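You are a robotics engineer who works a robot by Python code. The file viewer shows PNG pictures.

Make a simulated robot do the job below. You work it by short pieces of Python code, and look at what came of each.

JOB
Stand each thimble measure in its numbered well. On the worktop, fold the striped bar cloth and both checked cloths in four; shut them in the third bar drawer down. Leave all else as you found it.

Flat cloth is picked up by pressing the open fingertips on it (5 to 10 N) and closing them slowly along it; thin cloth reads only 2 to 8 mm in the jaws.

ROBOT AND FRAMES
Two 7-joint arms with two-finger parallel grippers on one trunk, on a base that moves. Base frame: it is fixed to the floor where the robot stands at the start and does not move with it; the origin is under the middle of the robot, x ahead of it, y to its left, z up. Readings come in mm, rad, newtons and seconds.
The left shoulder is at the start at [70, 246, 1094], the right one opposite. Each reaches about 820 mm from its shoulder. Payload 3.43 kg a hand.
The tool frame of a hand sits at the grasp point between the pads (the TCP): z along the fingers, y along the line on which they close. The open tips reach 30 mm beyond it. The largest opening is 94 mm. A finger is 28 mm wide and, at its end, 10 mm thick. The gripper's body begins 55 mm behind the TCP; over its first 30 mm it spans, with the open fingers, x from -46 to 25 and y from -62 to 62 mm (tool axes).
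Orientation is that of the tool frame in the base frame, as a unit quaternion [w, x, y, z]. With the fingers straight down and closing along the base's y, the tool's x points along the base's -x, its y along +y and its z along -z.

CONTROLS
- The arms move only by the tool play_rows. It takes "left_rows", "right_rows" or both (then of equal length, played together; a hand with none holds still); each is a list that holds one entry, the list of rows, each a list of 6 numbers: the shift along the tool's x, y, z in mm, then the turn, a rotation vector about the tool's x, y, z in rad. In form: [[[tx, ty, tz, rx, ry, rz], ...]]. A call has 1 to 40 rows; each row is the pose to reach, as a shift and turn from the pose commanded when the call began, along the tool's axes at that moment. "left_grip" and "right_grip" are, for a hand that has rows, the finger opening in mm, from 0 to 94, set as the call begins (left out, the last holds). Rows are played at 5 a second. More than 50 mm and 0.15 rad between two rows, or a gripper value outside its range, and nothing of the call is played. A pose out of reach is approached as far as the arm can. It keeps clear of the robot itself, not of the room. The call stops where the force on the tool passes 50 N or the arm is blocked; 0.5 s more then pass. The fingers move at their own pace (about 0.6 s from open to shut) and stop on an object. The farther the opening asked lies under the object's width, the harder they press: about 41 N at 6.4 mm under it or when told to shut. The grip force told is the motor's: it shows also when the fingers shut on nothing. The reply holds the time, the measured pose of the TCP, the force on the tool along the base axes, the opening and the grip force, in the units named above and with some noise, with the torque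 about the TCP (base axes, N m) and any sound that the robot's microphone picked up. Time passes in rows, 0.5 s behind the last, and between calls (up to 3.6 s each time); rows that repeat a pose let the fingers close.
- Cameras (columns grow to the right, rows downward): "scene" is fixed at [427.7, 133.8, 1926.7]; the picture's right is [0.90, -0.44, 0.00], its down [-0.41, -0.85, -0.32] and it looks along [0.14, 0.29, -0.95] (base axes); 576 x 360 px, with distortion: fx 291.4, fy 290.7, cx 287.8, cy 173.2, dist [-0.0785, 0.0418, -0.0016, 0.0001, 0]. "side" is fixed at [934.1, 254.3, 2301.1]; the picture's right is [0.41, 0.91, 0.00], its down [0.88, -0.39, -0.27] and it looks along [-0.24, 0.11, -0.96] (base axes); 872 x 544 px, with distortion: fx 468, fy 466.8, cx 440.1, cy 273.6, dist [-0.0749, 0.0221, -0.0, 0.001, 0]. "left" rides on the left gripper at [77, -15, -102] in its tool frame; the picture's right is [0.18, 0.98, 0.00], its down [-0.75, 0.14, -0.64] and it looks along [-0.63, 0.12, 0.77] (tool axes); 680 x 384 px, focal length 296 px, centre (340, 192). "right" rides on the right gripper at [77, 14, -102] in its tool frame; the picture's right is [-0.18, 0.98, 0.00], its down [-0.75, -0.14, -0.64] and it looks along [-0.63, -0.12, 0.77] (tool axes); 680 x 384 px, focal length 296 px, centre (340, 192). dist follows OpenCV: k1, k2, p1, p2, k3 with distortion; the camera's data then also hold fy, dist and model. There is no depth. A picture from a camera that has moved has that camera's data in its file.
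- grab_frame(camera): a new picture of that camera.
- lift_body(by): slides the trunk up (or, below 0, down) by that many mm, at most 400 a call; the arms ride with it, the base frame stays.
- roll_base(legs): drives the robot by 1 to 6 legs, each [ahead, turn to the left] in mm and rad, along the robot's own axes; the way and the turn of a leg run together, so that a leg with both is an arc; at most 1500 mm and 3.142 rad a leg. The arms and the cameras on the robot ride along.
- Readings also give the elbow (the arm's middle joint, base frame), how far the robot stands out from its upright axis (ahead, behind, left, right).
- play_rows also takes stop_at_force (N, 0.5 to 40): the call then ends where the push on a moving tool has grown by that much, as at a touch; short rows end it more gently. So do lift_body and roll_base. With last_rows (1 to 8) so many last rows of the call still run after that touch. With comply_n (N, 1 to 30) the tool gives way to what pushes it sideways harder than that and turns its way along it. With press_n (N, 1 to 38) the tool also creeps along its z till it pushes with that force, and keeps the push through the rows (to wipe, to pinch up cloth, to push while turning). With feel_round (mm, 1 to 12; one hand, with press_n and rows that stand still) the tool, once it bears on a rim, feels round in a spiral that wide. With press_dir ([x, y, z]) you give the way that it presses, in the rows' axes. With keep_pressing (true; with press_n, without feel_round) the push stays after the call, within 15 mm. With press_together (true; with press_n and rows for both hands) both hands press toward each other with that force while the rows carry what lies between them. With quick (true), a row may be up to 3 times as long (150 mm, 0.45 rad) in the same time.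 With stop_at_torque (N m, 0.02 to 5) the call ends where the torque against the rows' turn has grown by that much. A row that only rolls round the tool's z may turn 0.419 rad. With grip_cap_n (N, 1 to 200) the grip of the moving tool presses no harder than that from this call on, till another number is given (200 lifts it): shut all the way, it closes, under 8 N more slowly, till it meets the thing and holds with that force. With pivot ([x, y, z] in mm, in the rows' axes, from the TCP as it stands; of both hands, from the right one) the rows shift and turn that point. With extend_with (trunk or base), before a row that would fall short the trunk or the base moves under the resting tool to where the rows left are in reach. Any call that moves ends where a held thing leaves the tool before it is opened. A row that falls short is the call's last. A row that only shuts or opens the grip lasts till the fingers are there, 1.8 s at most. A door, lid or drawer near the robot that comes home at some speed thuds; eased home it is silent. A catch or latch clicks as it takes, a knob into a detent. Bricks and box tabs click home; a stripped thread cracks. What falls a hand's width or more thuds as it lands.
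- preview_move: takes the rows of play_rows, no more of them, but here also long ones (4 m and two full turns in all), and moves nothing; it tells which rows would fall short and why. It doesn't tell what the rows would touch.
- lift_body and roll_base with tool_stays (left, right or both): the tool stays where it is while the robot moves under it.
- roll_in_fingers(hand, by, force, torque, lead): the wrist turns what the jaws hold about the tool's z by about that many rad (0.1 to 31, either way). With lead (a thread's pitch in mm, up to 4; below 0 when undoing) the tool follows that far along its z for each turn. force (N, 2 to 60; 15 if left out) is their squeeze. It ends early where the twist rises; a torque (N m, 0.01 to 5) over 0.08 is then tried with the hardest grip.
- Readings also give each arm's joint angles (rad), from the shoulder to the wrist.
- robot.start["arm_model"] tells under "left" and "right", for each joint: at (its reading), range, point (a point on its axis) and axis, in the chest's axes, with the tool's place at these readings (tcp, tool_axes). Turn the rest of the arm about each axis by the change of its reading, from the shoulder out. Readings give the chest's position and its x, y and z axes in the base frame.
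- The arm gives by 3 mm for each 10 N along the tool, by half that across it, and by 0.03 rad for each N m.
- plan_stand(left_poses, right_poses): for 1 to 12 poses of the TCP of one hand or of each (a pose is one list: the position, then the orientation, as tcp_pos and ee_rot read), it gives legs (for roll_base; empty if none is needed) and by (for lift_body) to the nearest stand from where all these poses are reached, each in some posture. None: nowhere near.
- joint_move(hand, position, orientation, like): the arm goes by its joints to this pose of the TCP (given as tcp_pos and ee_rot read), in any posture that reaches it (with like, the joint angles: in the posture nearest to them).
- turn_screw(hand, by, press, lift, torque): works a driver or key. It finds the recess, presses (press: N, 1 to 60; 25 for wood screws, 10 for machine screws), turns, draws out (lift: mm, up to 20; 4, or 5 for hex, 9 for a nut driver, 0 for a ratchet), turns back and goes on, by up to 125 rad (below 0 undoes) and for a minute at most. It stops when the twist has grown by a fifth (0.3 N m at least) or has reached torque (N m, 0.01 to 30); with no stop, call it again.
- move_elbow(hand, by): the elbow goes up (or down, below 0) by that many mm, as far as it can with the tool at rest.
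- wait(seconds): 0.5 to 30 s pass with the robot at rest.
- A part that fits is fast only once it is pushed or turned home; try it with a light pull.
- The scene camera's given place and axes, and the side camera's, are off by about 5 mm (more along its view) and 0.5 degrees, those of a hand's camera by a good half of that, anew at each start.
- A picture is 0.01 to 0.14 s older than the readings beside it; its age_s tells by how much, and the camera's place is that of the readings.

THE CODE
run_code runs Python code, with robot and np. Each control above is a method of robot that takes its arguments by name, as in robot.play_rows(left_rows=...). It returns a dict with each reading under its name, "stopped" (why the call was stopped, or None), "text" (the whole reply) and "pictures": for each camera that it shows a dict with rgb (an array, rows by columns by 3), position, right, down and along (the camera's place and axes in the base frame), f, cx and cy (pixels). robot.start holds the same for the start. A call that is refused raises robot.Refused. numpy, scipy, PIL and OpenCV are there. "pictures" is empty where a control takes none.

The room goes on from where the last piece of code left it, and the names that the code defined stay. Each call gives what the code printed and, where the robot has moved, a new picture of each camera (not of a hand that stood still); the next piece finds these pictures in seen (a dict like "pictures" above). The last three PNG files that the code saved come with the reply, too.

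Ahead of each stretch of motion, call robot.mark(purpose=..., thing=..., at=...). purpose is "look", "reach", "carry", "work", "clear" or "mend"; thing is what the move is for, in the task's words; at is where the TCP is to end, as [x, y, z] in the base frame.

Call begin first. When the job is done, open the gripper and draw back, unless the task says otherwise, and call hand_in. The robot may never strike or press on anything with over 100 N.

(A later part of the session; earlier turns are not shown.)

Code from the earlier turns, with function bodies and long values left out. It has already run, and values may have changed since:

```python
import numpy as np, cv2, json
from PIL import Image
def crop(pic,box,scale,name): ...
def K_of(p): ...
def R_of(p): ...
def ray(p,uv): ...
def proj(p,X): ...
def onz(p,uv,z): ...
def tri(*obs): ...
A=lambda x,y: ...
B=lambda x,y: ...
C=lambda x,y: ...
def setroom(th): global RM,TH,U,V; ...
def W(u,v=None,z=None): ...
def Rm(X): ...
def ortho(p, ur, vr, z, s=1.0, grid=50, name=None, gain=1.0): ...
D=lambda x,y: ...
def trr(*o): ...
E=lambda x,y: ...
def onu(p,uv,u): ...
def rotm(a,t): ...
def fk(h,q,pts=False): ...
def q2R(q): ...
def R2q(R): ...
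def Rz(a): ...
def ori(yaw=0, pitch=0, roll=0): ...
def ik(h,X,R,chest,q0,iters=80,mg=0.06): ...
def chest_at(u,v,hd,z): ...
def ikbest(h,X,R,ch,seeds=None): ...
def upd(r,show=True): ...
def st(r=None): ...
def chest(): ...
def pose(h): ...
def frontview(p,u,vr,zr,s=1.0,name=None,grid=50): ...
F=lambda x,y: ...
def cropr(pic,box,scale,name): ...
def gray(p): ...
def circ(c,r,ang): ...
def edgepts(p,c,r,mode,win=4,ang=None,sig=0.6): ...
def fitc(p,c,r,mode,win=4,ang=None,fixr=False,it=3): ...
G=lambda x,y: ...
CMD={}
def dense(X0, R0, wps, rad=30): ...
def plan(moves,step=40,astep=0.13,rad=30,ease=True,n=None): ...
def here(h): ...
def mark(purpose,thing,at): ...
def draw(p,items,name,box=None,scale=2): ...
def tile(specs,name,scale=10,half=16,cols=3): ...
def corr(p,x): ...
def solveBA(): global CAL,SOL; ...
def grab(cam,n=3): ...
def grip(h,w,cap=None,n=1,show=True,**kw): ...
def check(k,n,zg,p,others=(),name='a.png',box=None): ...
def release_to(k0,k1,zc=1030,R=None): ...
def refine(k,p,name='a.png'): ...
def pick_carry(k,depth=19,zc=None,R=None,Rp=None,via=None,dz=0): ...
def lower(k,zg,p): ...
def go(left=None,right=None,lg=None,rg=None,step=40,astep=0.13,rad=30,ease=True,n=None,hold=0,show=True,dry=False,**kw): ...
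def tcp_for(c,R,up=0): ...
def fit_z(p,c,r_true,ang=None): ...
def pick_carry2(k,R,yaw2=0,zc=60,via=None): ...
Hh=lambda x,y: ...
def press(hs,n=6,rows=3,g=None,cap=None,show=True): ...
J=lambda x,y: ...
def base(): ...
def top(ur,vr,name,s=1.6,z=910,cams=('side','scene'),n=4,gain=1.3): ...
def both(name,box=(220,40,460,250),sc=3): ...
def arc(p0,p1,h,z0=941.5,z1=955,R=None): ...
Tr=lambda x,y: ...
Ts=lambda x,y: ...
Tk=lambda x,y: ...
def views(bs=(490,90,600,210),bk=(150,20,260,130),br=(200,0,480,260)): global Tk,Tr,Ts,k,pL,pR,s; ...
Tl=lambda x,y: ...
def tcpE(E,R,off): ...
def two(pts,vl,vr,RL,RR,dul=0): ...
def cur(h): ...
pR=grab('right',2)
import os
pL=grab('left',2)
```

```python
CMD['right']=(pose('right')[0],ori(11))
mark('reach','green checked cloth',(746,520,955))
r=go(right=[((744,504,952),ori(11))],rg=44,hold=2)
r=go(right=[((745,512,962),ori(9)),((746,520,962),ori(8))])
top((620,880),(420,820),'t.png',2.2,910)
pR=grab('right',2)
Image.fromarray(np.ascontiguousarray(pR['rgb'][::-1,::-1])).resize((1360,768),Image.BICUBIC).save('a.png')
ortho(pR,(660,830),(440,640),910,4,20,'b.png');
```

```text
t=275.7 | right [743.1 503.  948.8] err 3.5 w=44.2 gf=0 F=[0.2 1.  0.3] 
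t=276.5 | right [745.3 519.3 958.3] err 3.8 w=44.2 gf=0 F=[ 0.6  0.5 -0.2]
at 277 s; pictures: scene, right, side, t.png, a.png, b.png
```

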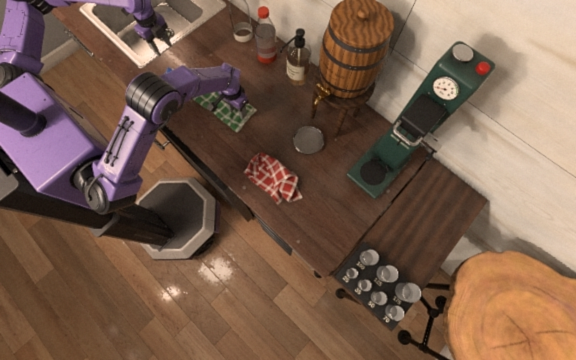

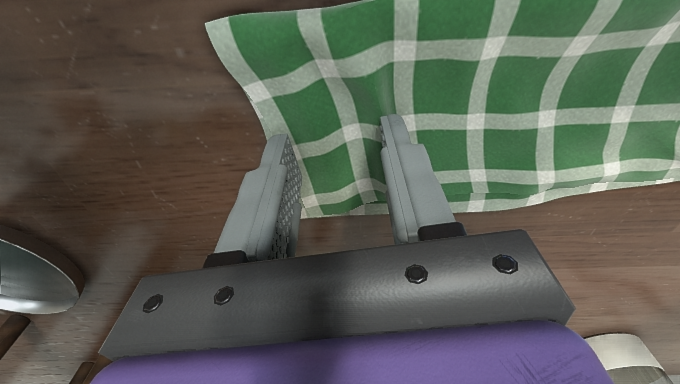

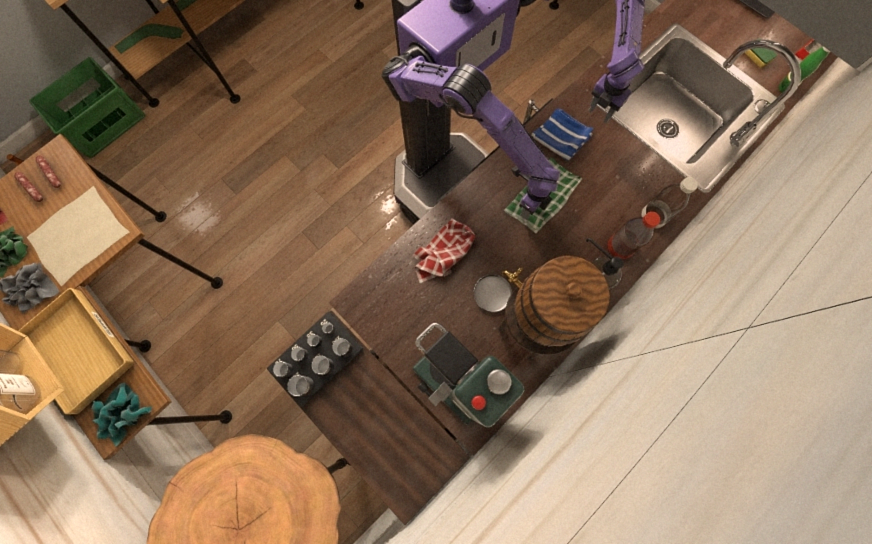

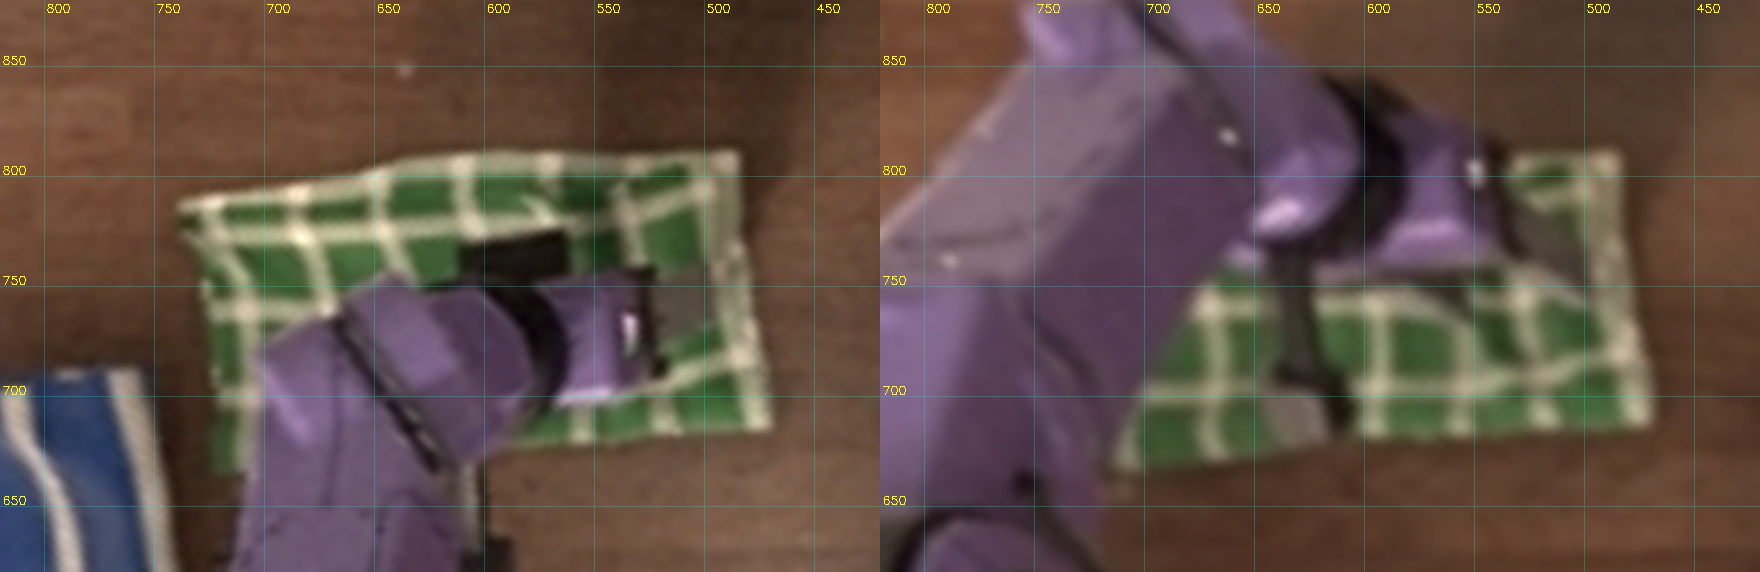

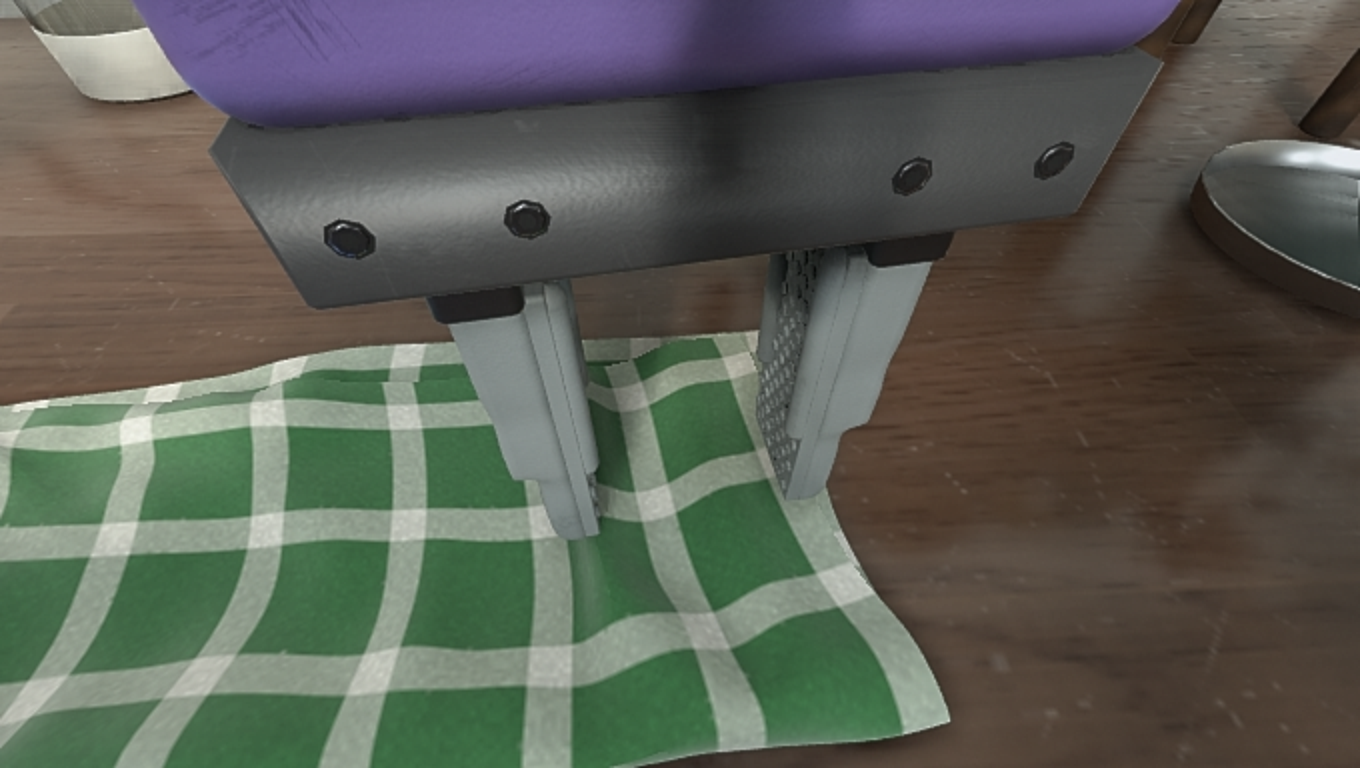

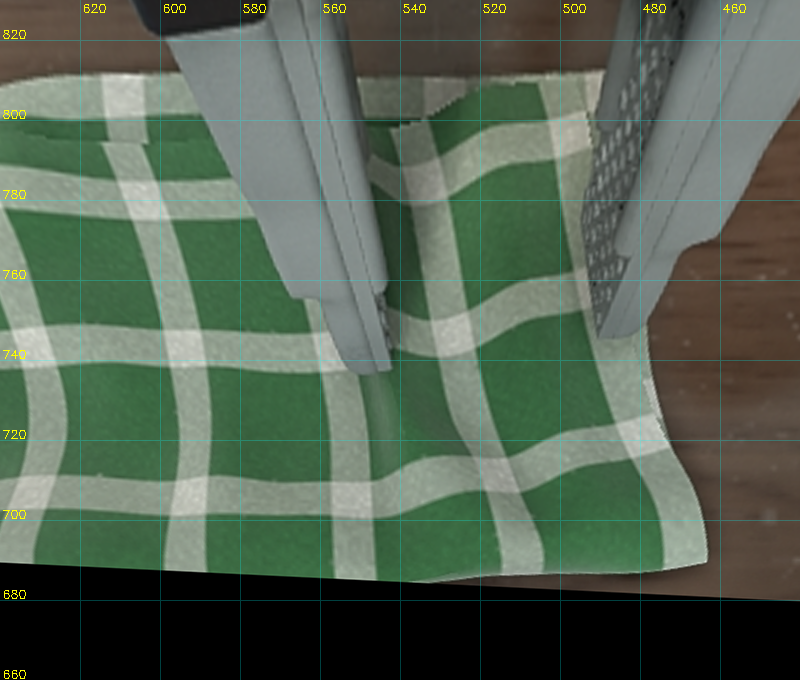

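```python
mark('reach','green checked cloth',(745,515,942))
r=go(right=[((746,516,948),ori(8))])
r=press(['right'],10,4)
r=press(['right'],10,6,g=0,cap=25)
top((620,880),(420,820),'t.png',2.2,910)
pR=grab('right',2)
Image.fromarray(np.ascontiguousarray(pR['rgb'][::-1,::-1])).resize((1360,768),Image.BICUBIC).save('a.png')
```

```text
t=277.3 | right [745.9 514.5 944.6] err 3.7 w=44.2 gf=0 F=[1.  1.  0.4] 
press right t=278.3 None [745.4 514.9 942.8] w 44.2 gf 0.2 F [-0.5  0.2 10.2]
press right t=281.8 None [745.7 514.7 942.9] w 9.3 gf 23.4 F [-0.4 -1.  10.5]
at 282 s; pictures: scene, right, side, t.png, a.png
```

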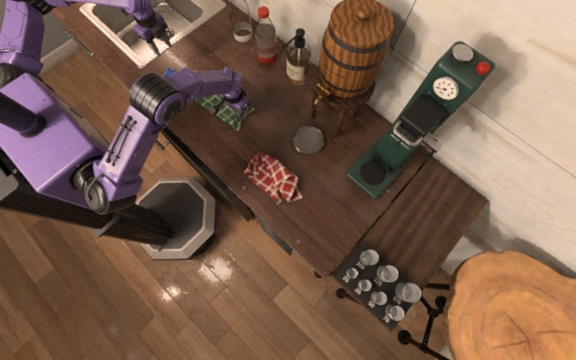

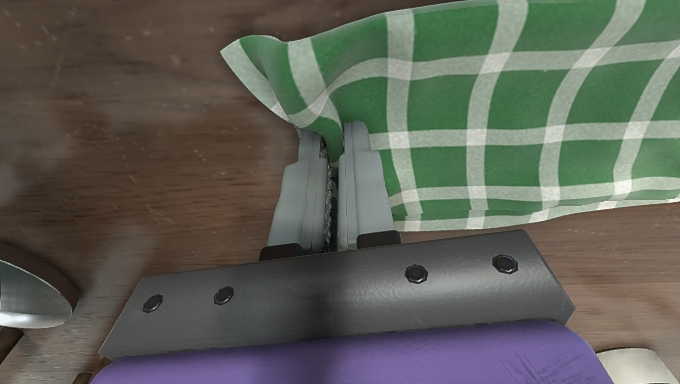

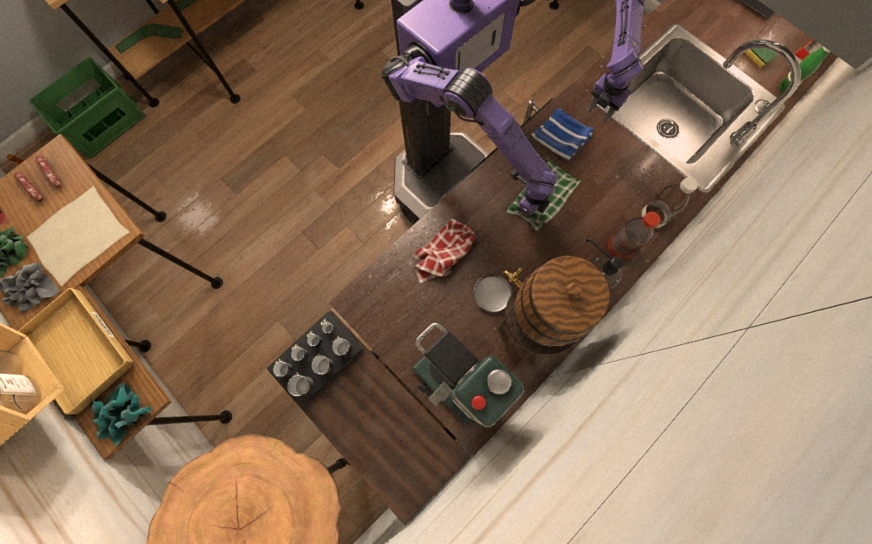

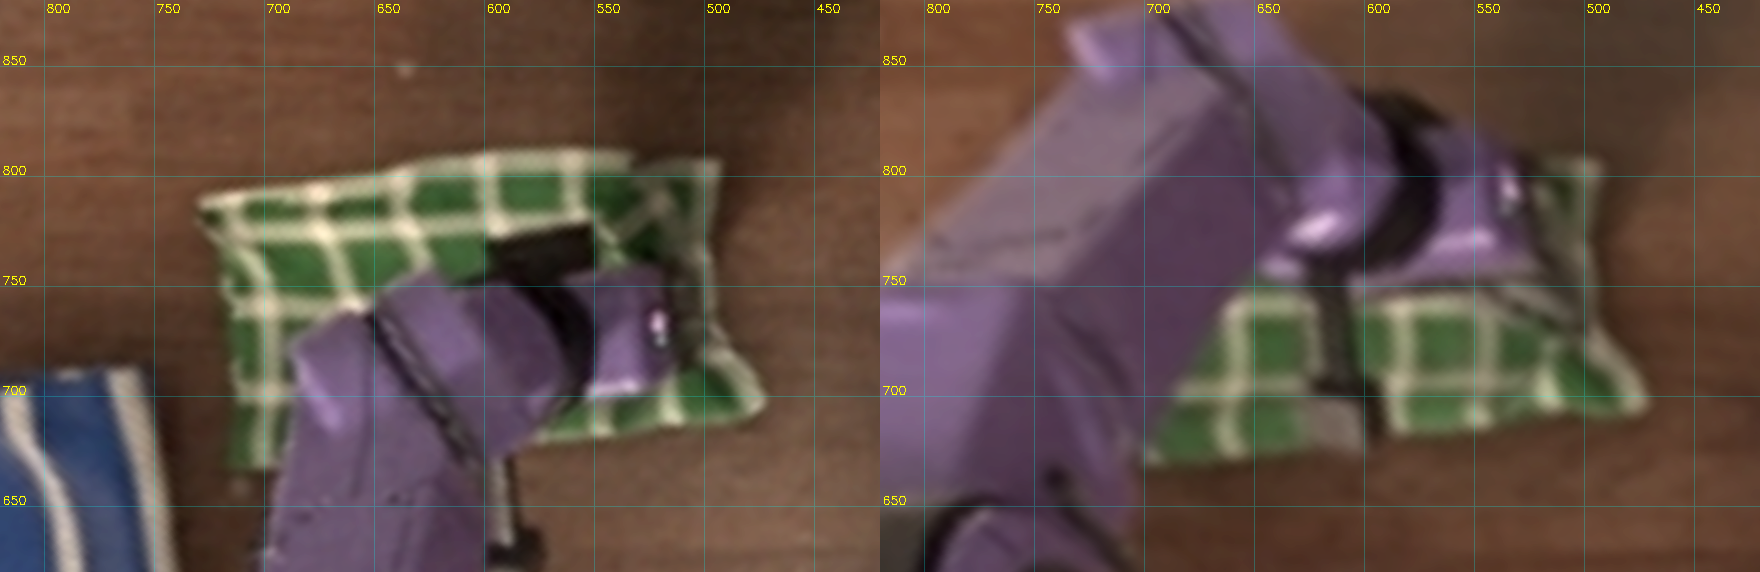

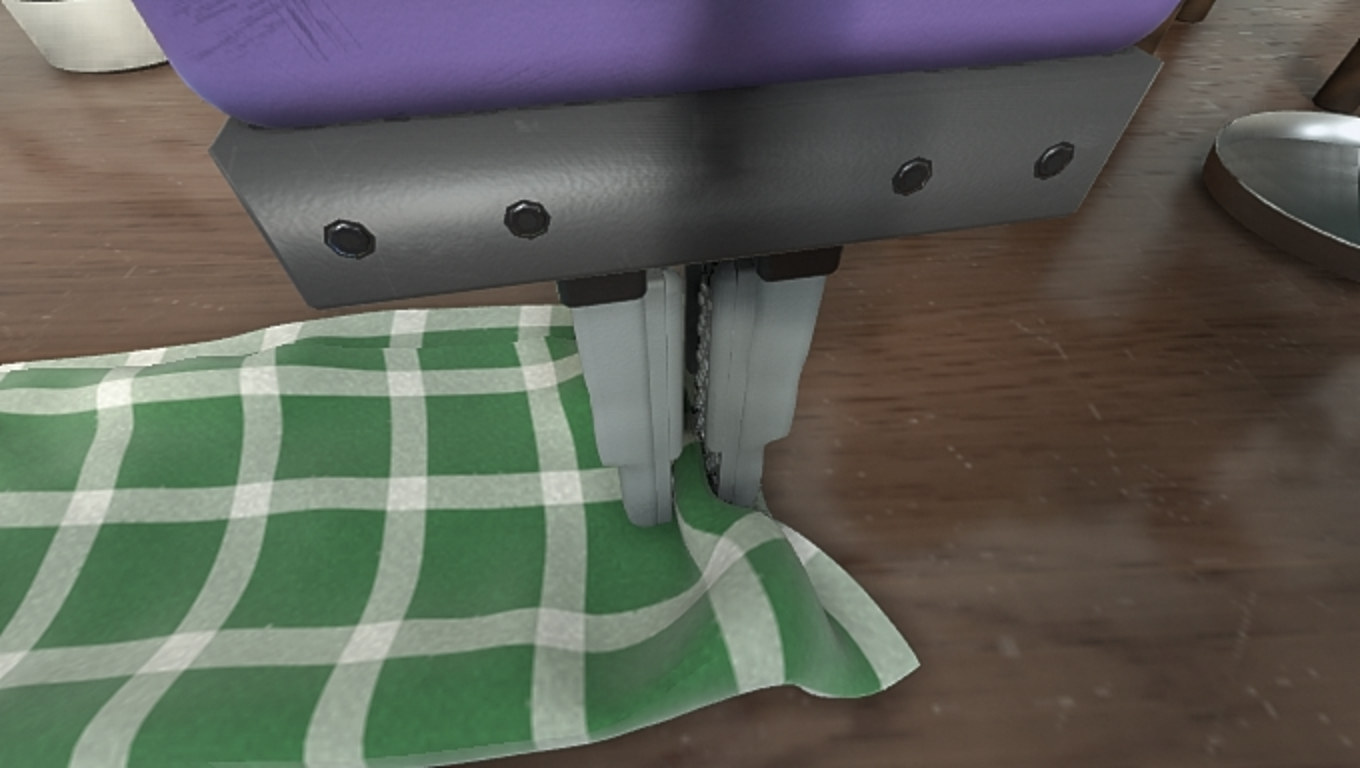

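```python
CMD['right']=(pose('right')[0],ori(8))
mark('work','green checked cloth',(733,664,958))
A=arc((746,515),(733,664),66,945,960)
A=[(a[0],ori(y)) for a,y in zip(A,(8,7,7,6,6))]
r=go(right=A,step=20)
top((620,880),(480,820),'t.png',2.5,910)
pR=grab('right',2);pL=grab('left',2)
Image.fromarray(np.ascontiguousarray(pR['rgb'][::-1,::-1])).resize((1360,768),Image.BICUBIC).save('a.png')
ortho(pR,(640,830),(540,760),910,4,20,'b.png');
```

```text
t=284.4 | right [733.2 664.1 955.2] err 4.8 w=9.3 gf=23 F=[0.6 0.2 0.8]
at 284 s; pictures: scene, right, side, t.png, a.png, b.png
```

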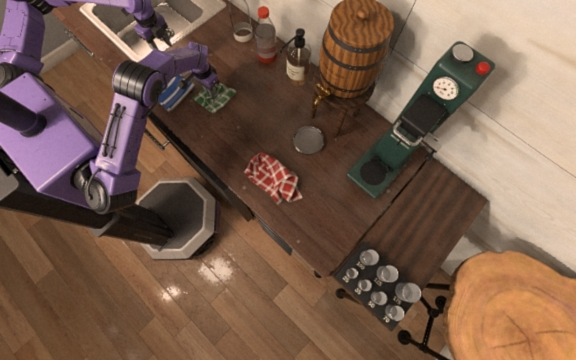

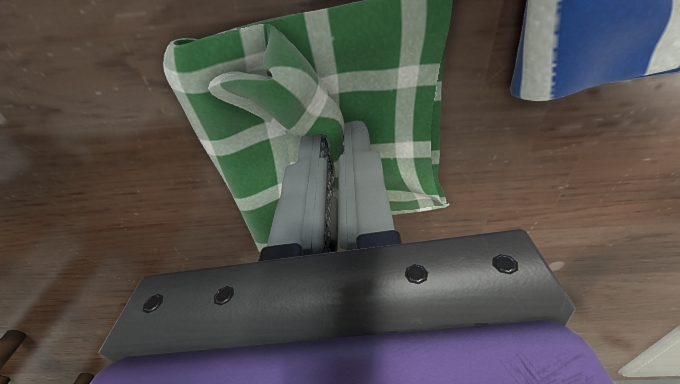

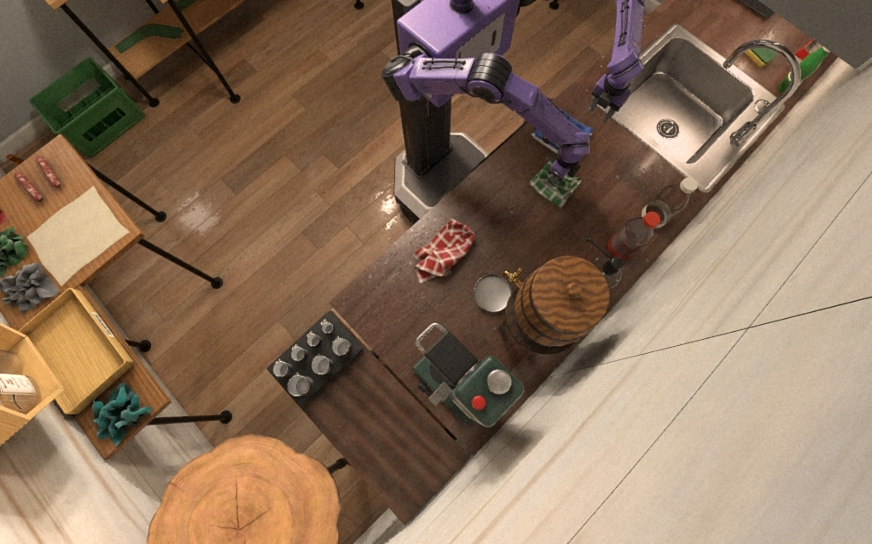

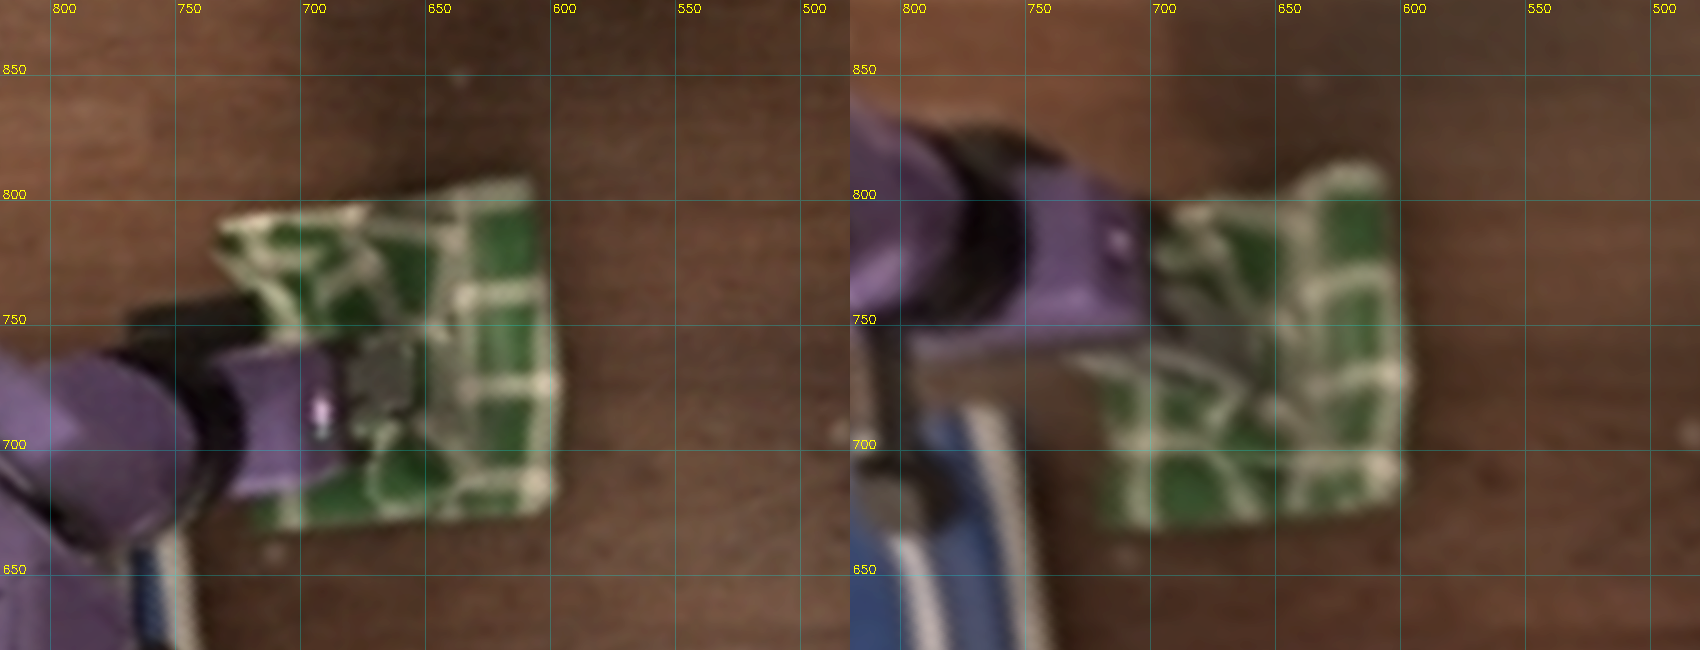

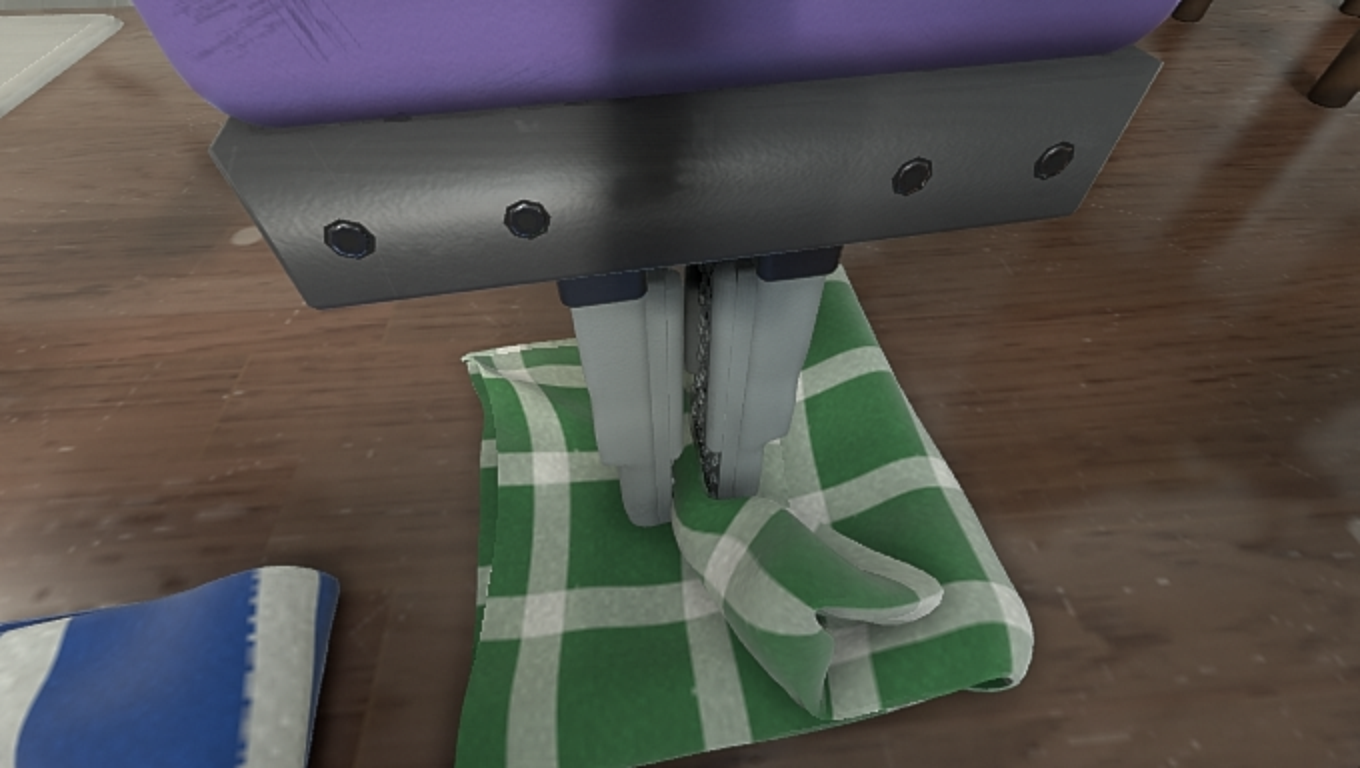

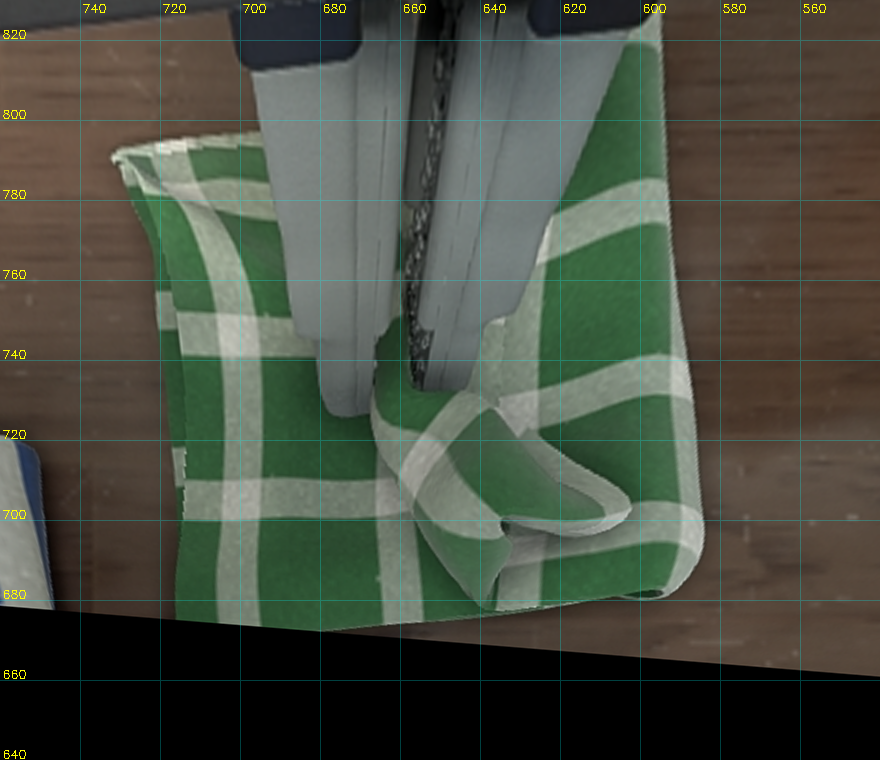

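```python
mark('clear','green checked cloth',(731,680,962))
r=go(right=[((732,678,961),ori(6))],rg=64,step=5,hold=2)
top((620,880),(480,820),'t.png',2.5,910)
pR=grab('right',2)
Image.fromarray(np.ascontiguousarray(pR['rgb'][::-1,::-1])).resize((1360,768),Image.BICUBIC).save('a.png')
```

```text
t=285.8 | right [732.  678.  955.9] err 5.1 w=64.0 gf=0 F=[0.7 0.4 0. ]
at 286 s; pictures: scene, right, side, t.png, a.png
```

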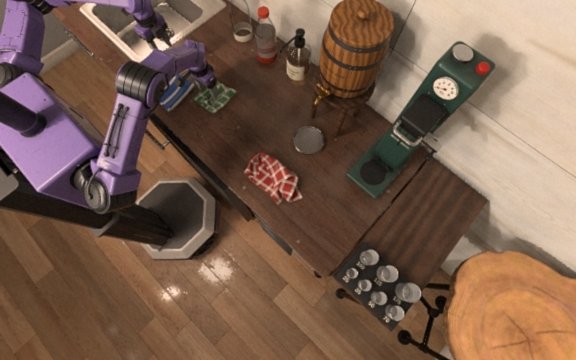

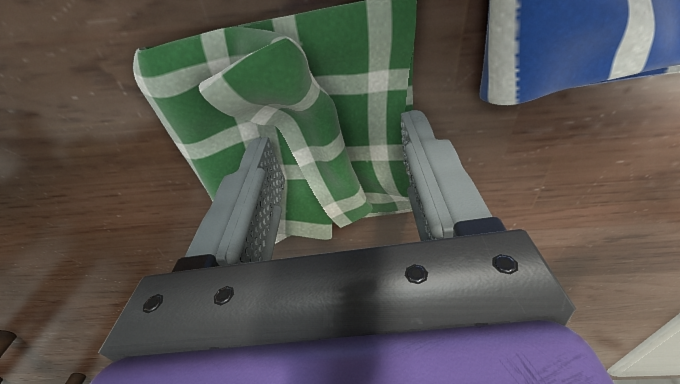

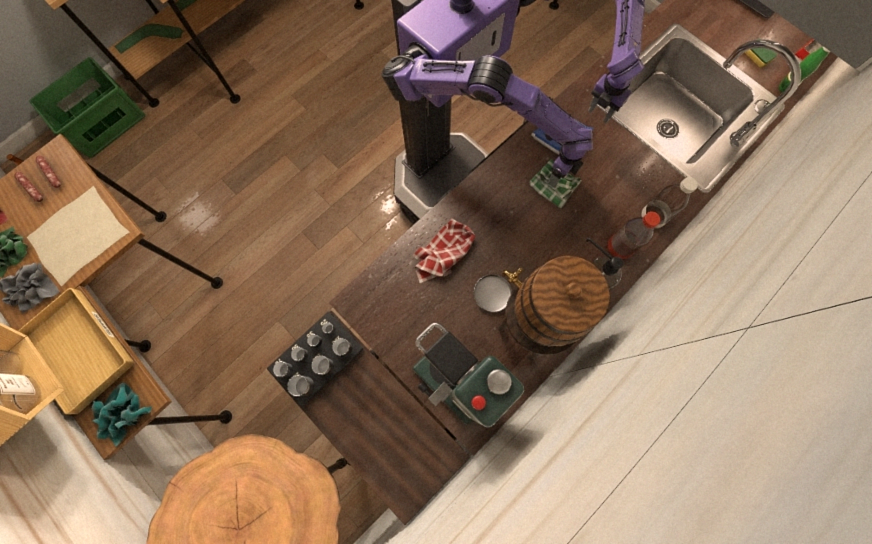

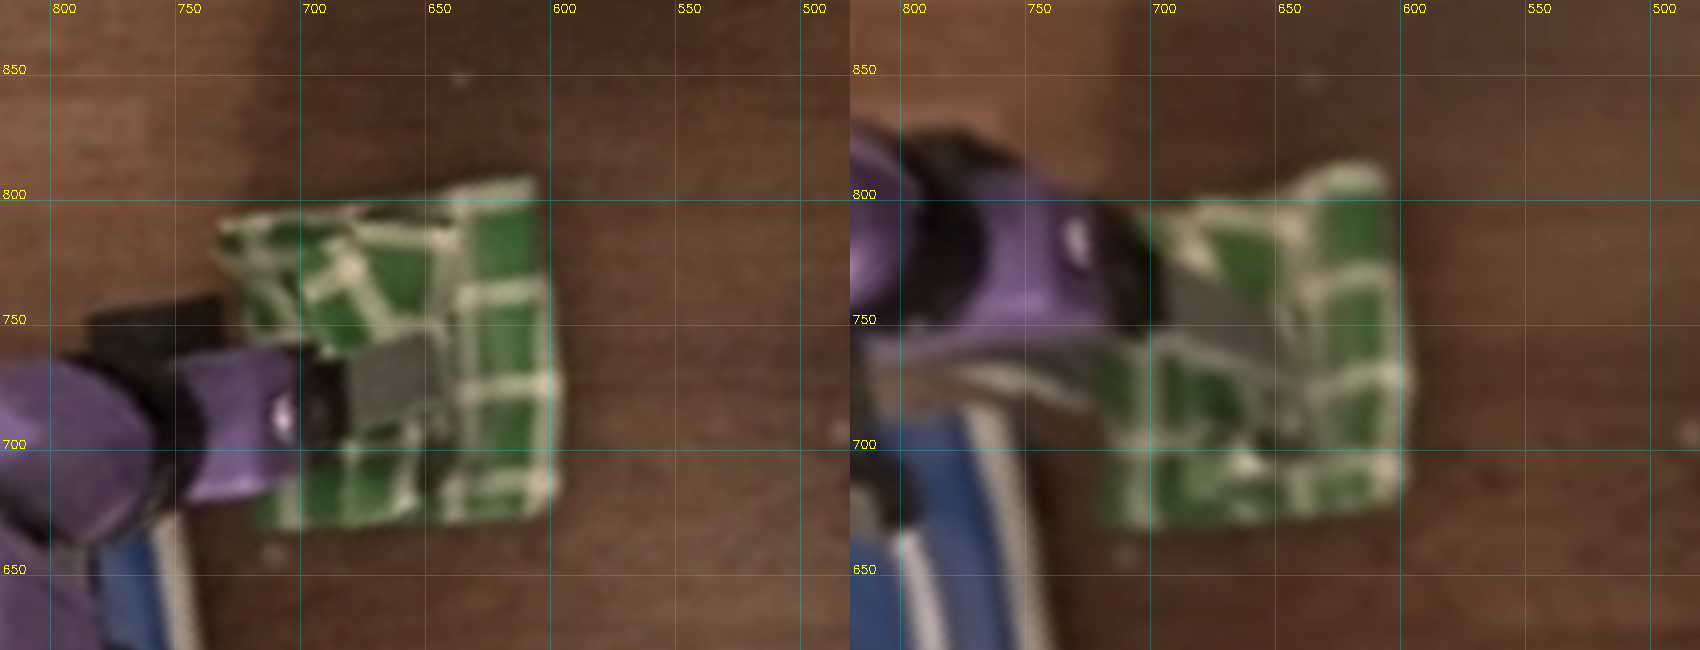

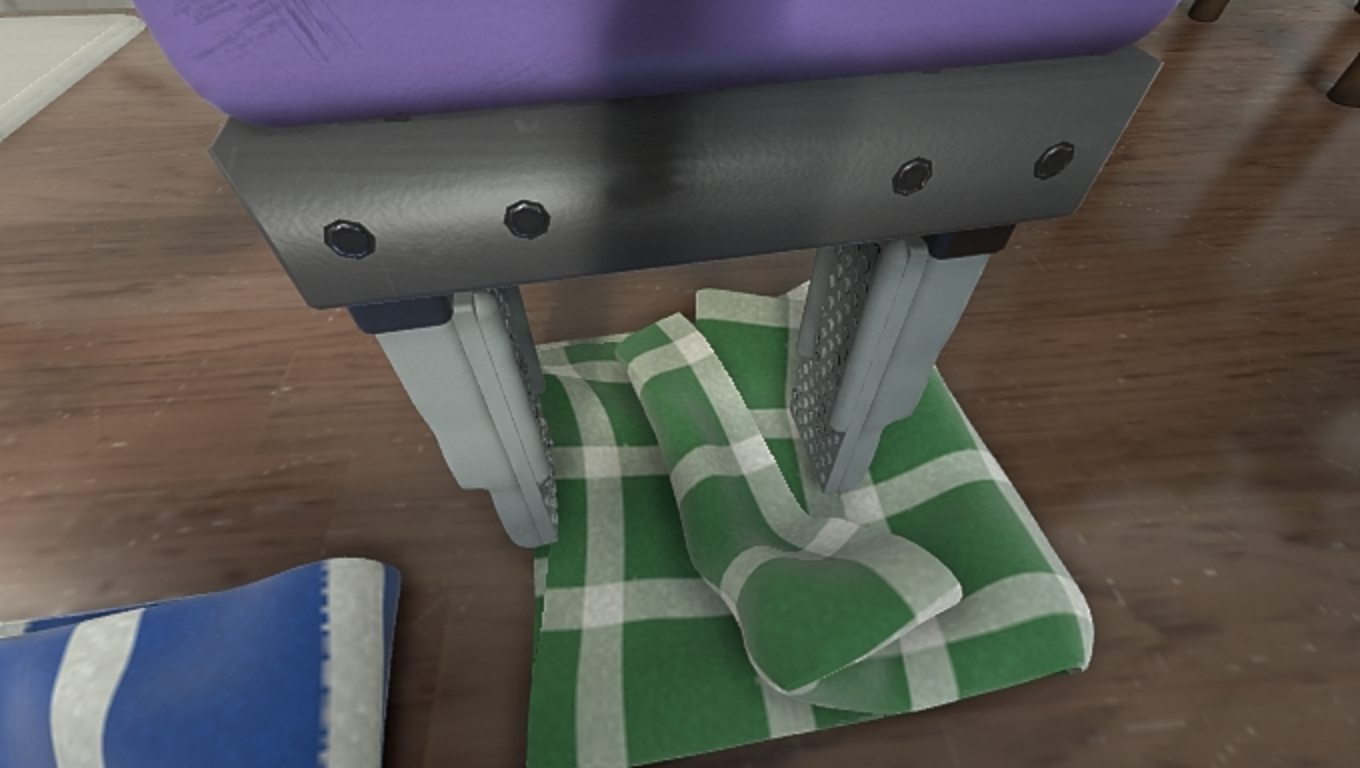

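```python
mark('work','green checked cloth',(733,738,958))
r=go(right=[((731,705,959),ori(3)),((733,738,959),ori(0))],step=9)
top((620,880),(540,860),'t.png',2.5,910)
pR=grab('right',2)
Image.fromarray(np.ascontiguousarray(pR['rgb'][::-1,::-1])).resize((1360,768),Image.BICUBIC).save('a.png')
```

```text
t=287.9 | right [732.6 738.3 953.7] err 5.3 w=64.0 gf=0 F=[0.3 0.6 0.1]
at 288 s; pictures: scene, right, side, t.png, a.png
```

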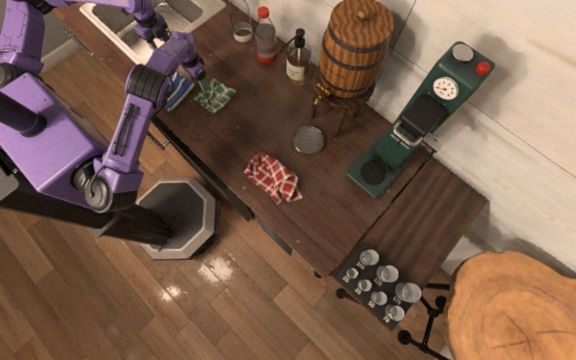

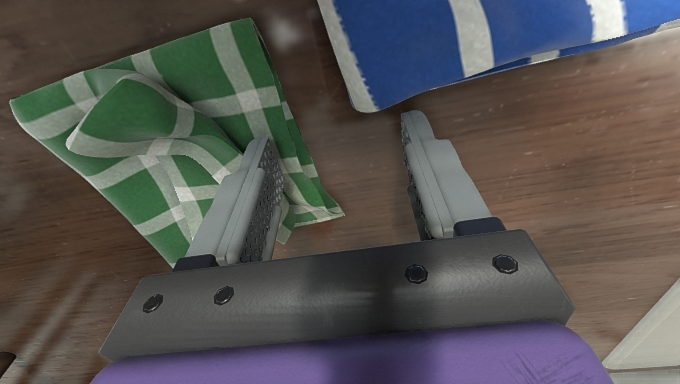

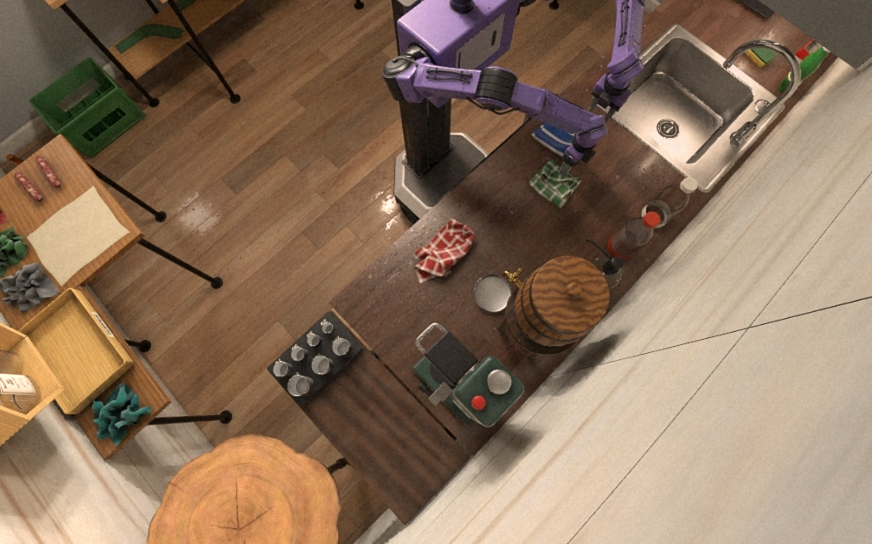

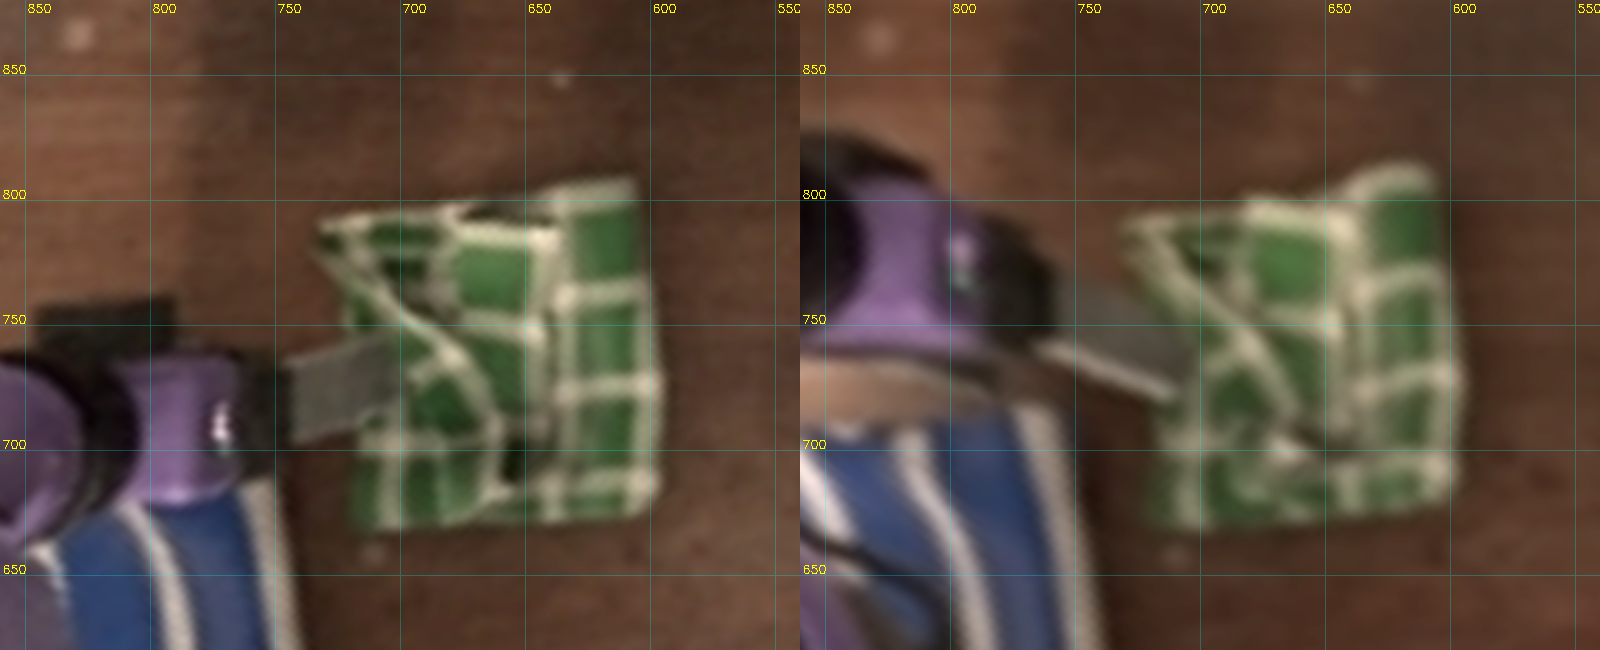

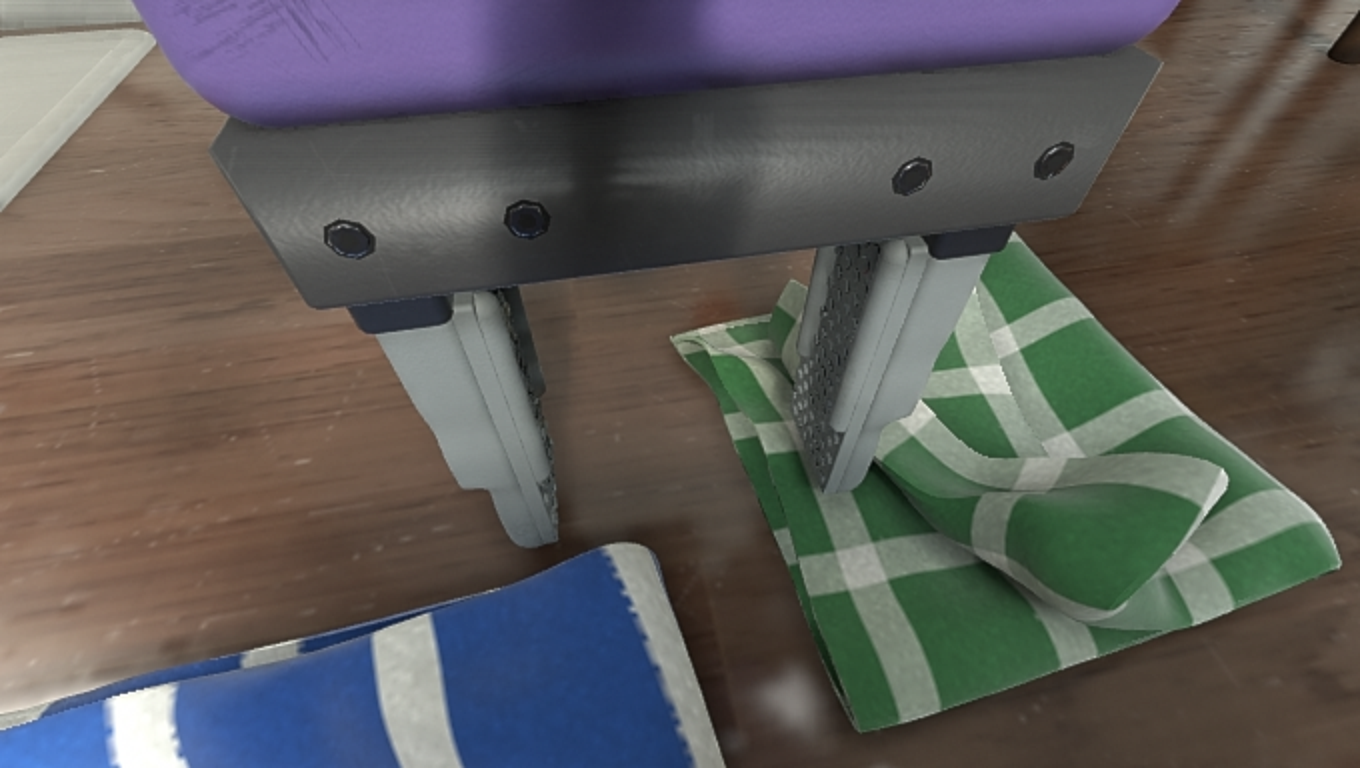

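```python
pR=grab('right',2);pL=grab('left',2);s=grab('side',6);k=grab('scene',6)
bs=(522,155,592,215);bk=(186,72,246,122)
a=np.array(Image.fromarray(s['rgb']).crop(bs).resize((70*12,60*12),Image.BICUBIC));b=np.array(Image.fromarray(k['rgb']).crop(bk).resize((60*14,50*14),Image.BICUBIC))
b=np.vstack([b,np.zeros((20,b.shape[1],3),np.uint8)])
Image.fromarray(np.clip(np.hstack([a,b])*1.3,0,255).astype(np.uint8)).save('b.png')
cropr(pR,(0,0,360,290),4,'a.png')
cropr(pL,(240,150,420,270),7,'c.png')
```

```text
at 288 s; pictures: b.png, a.png, c.png
```

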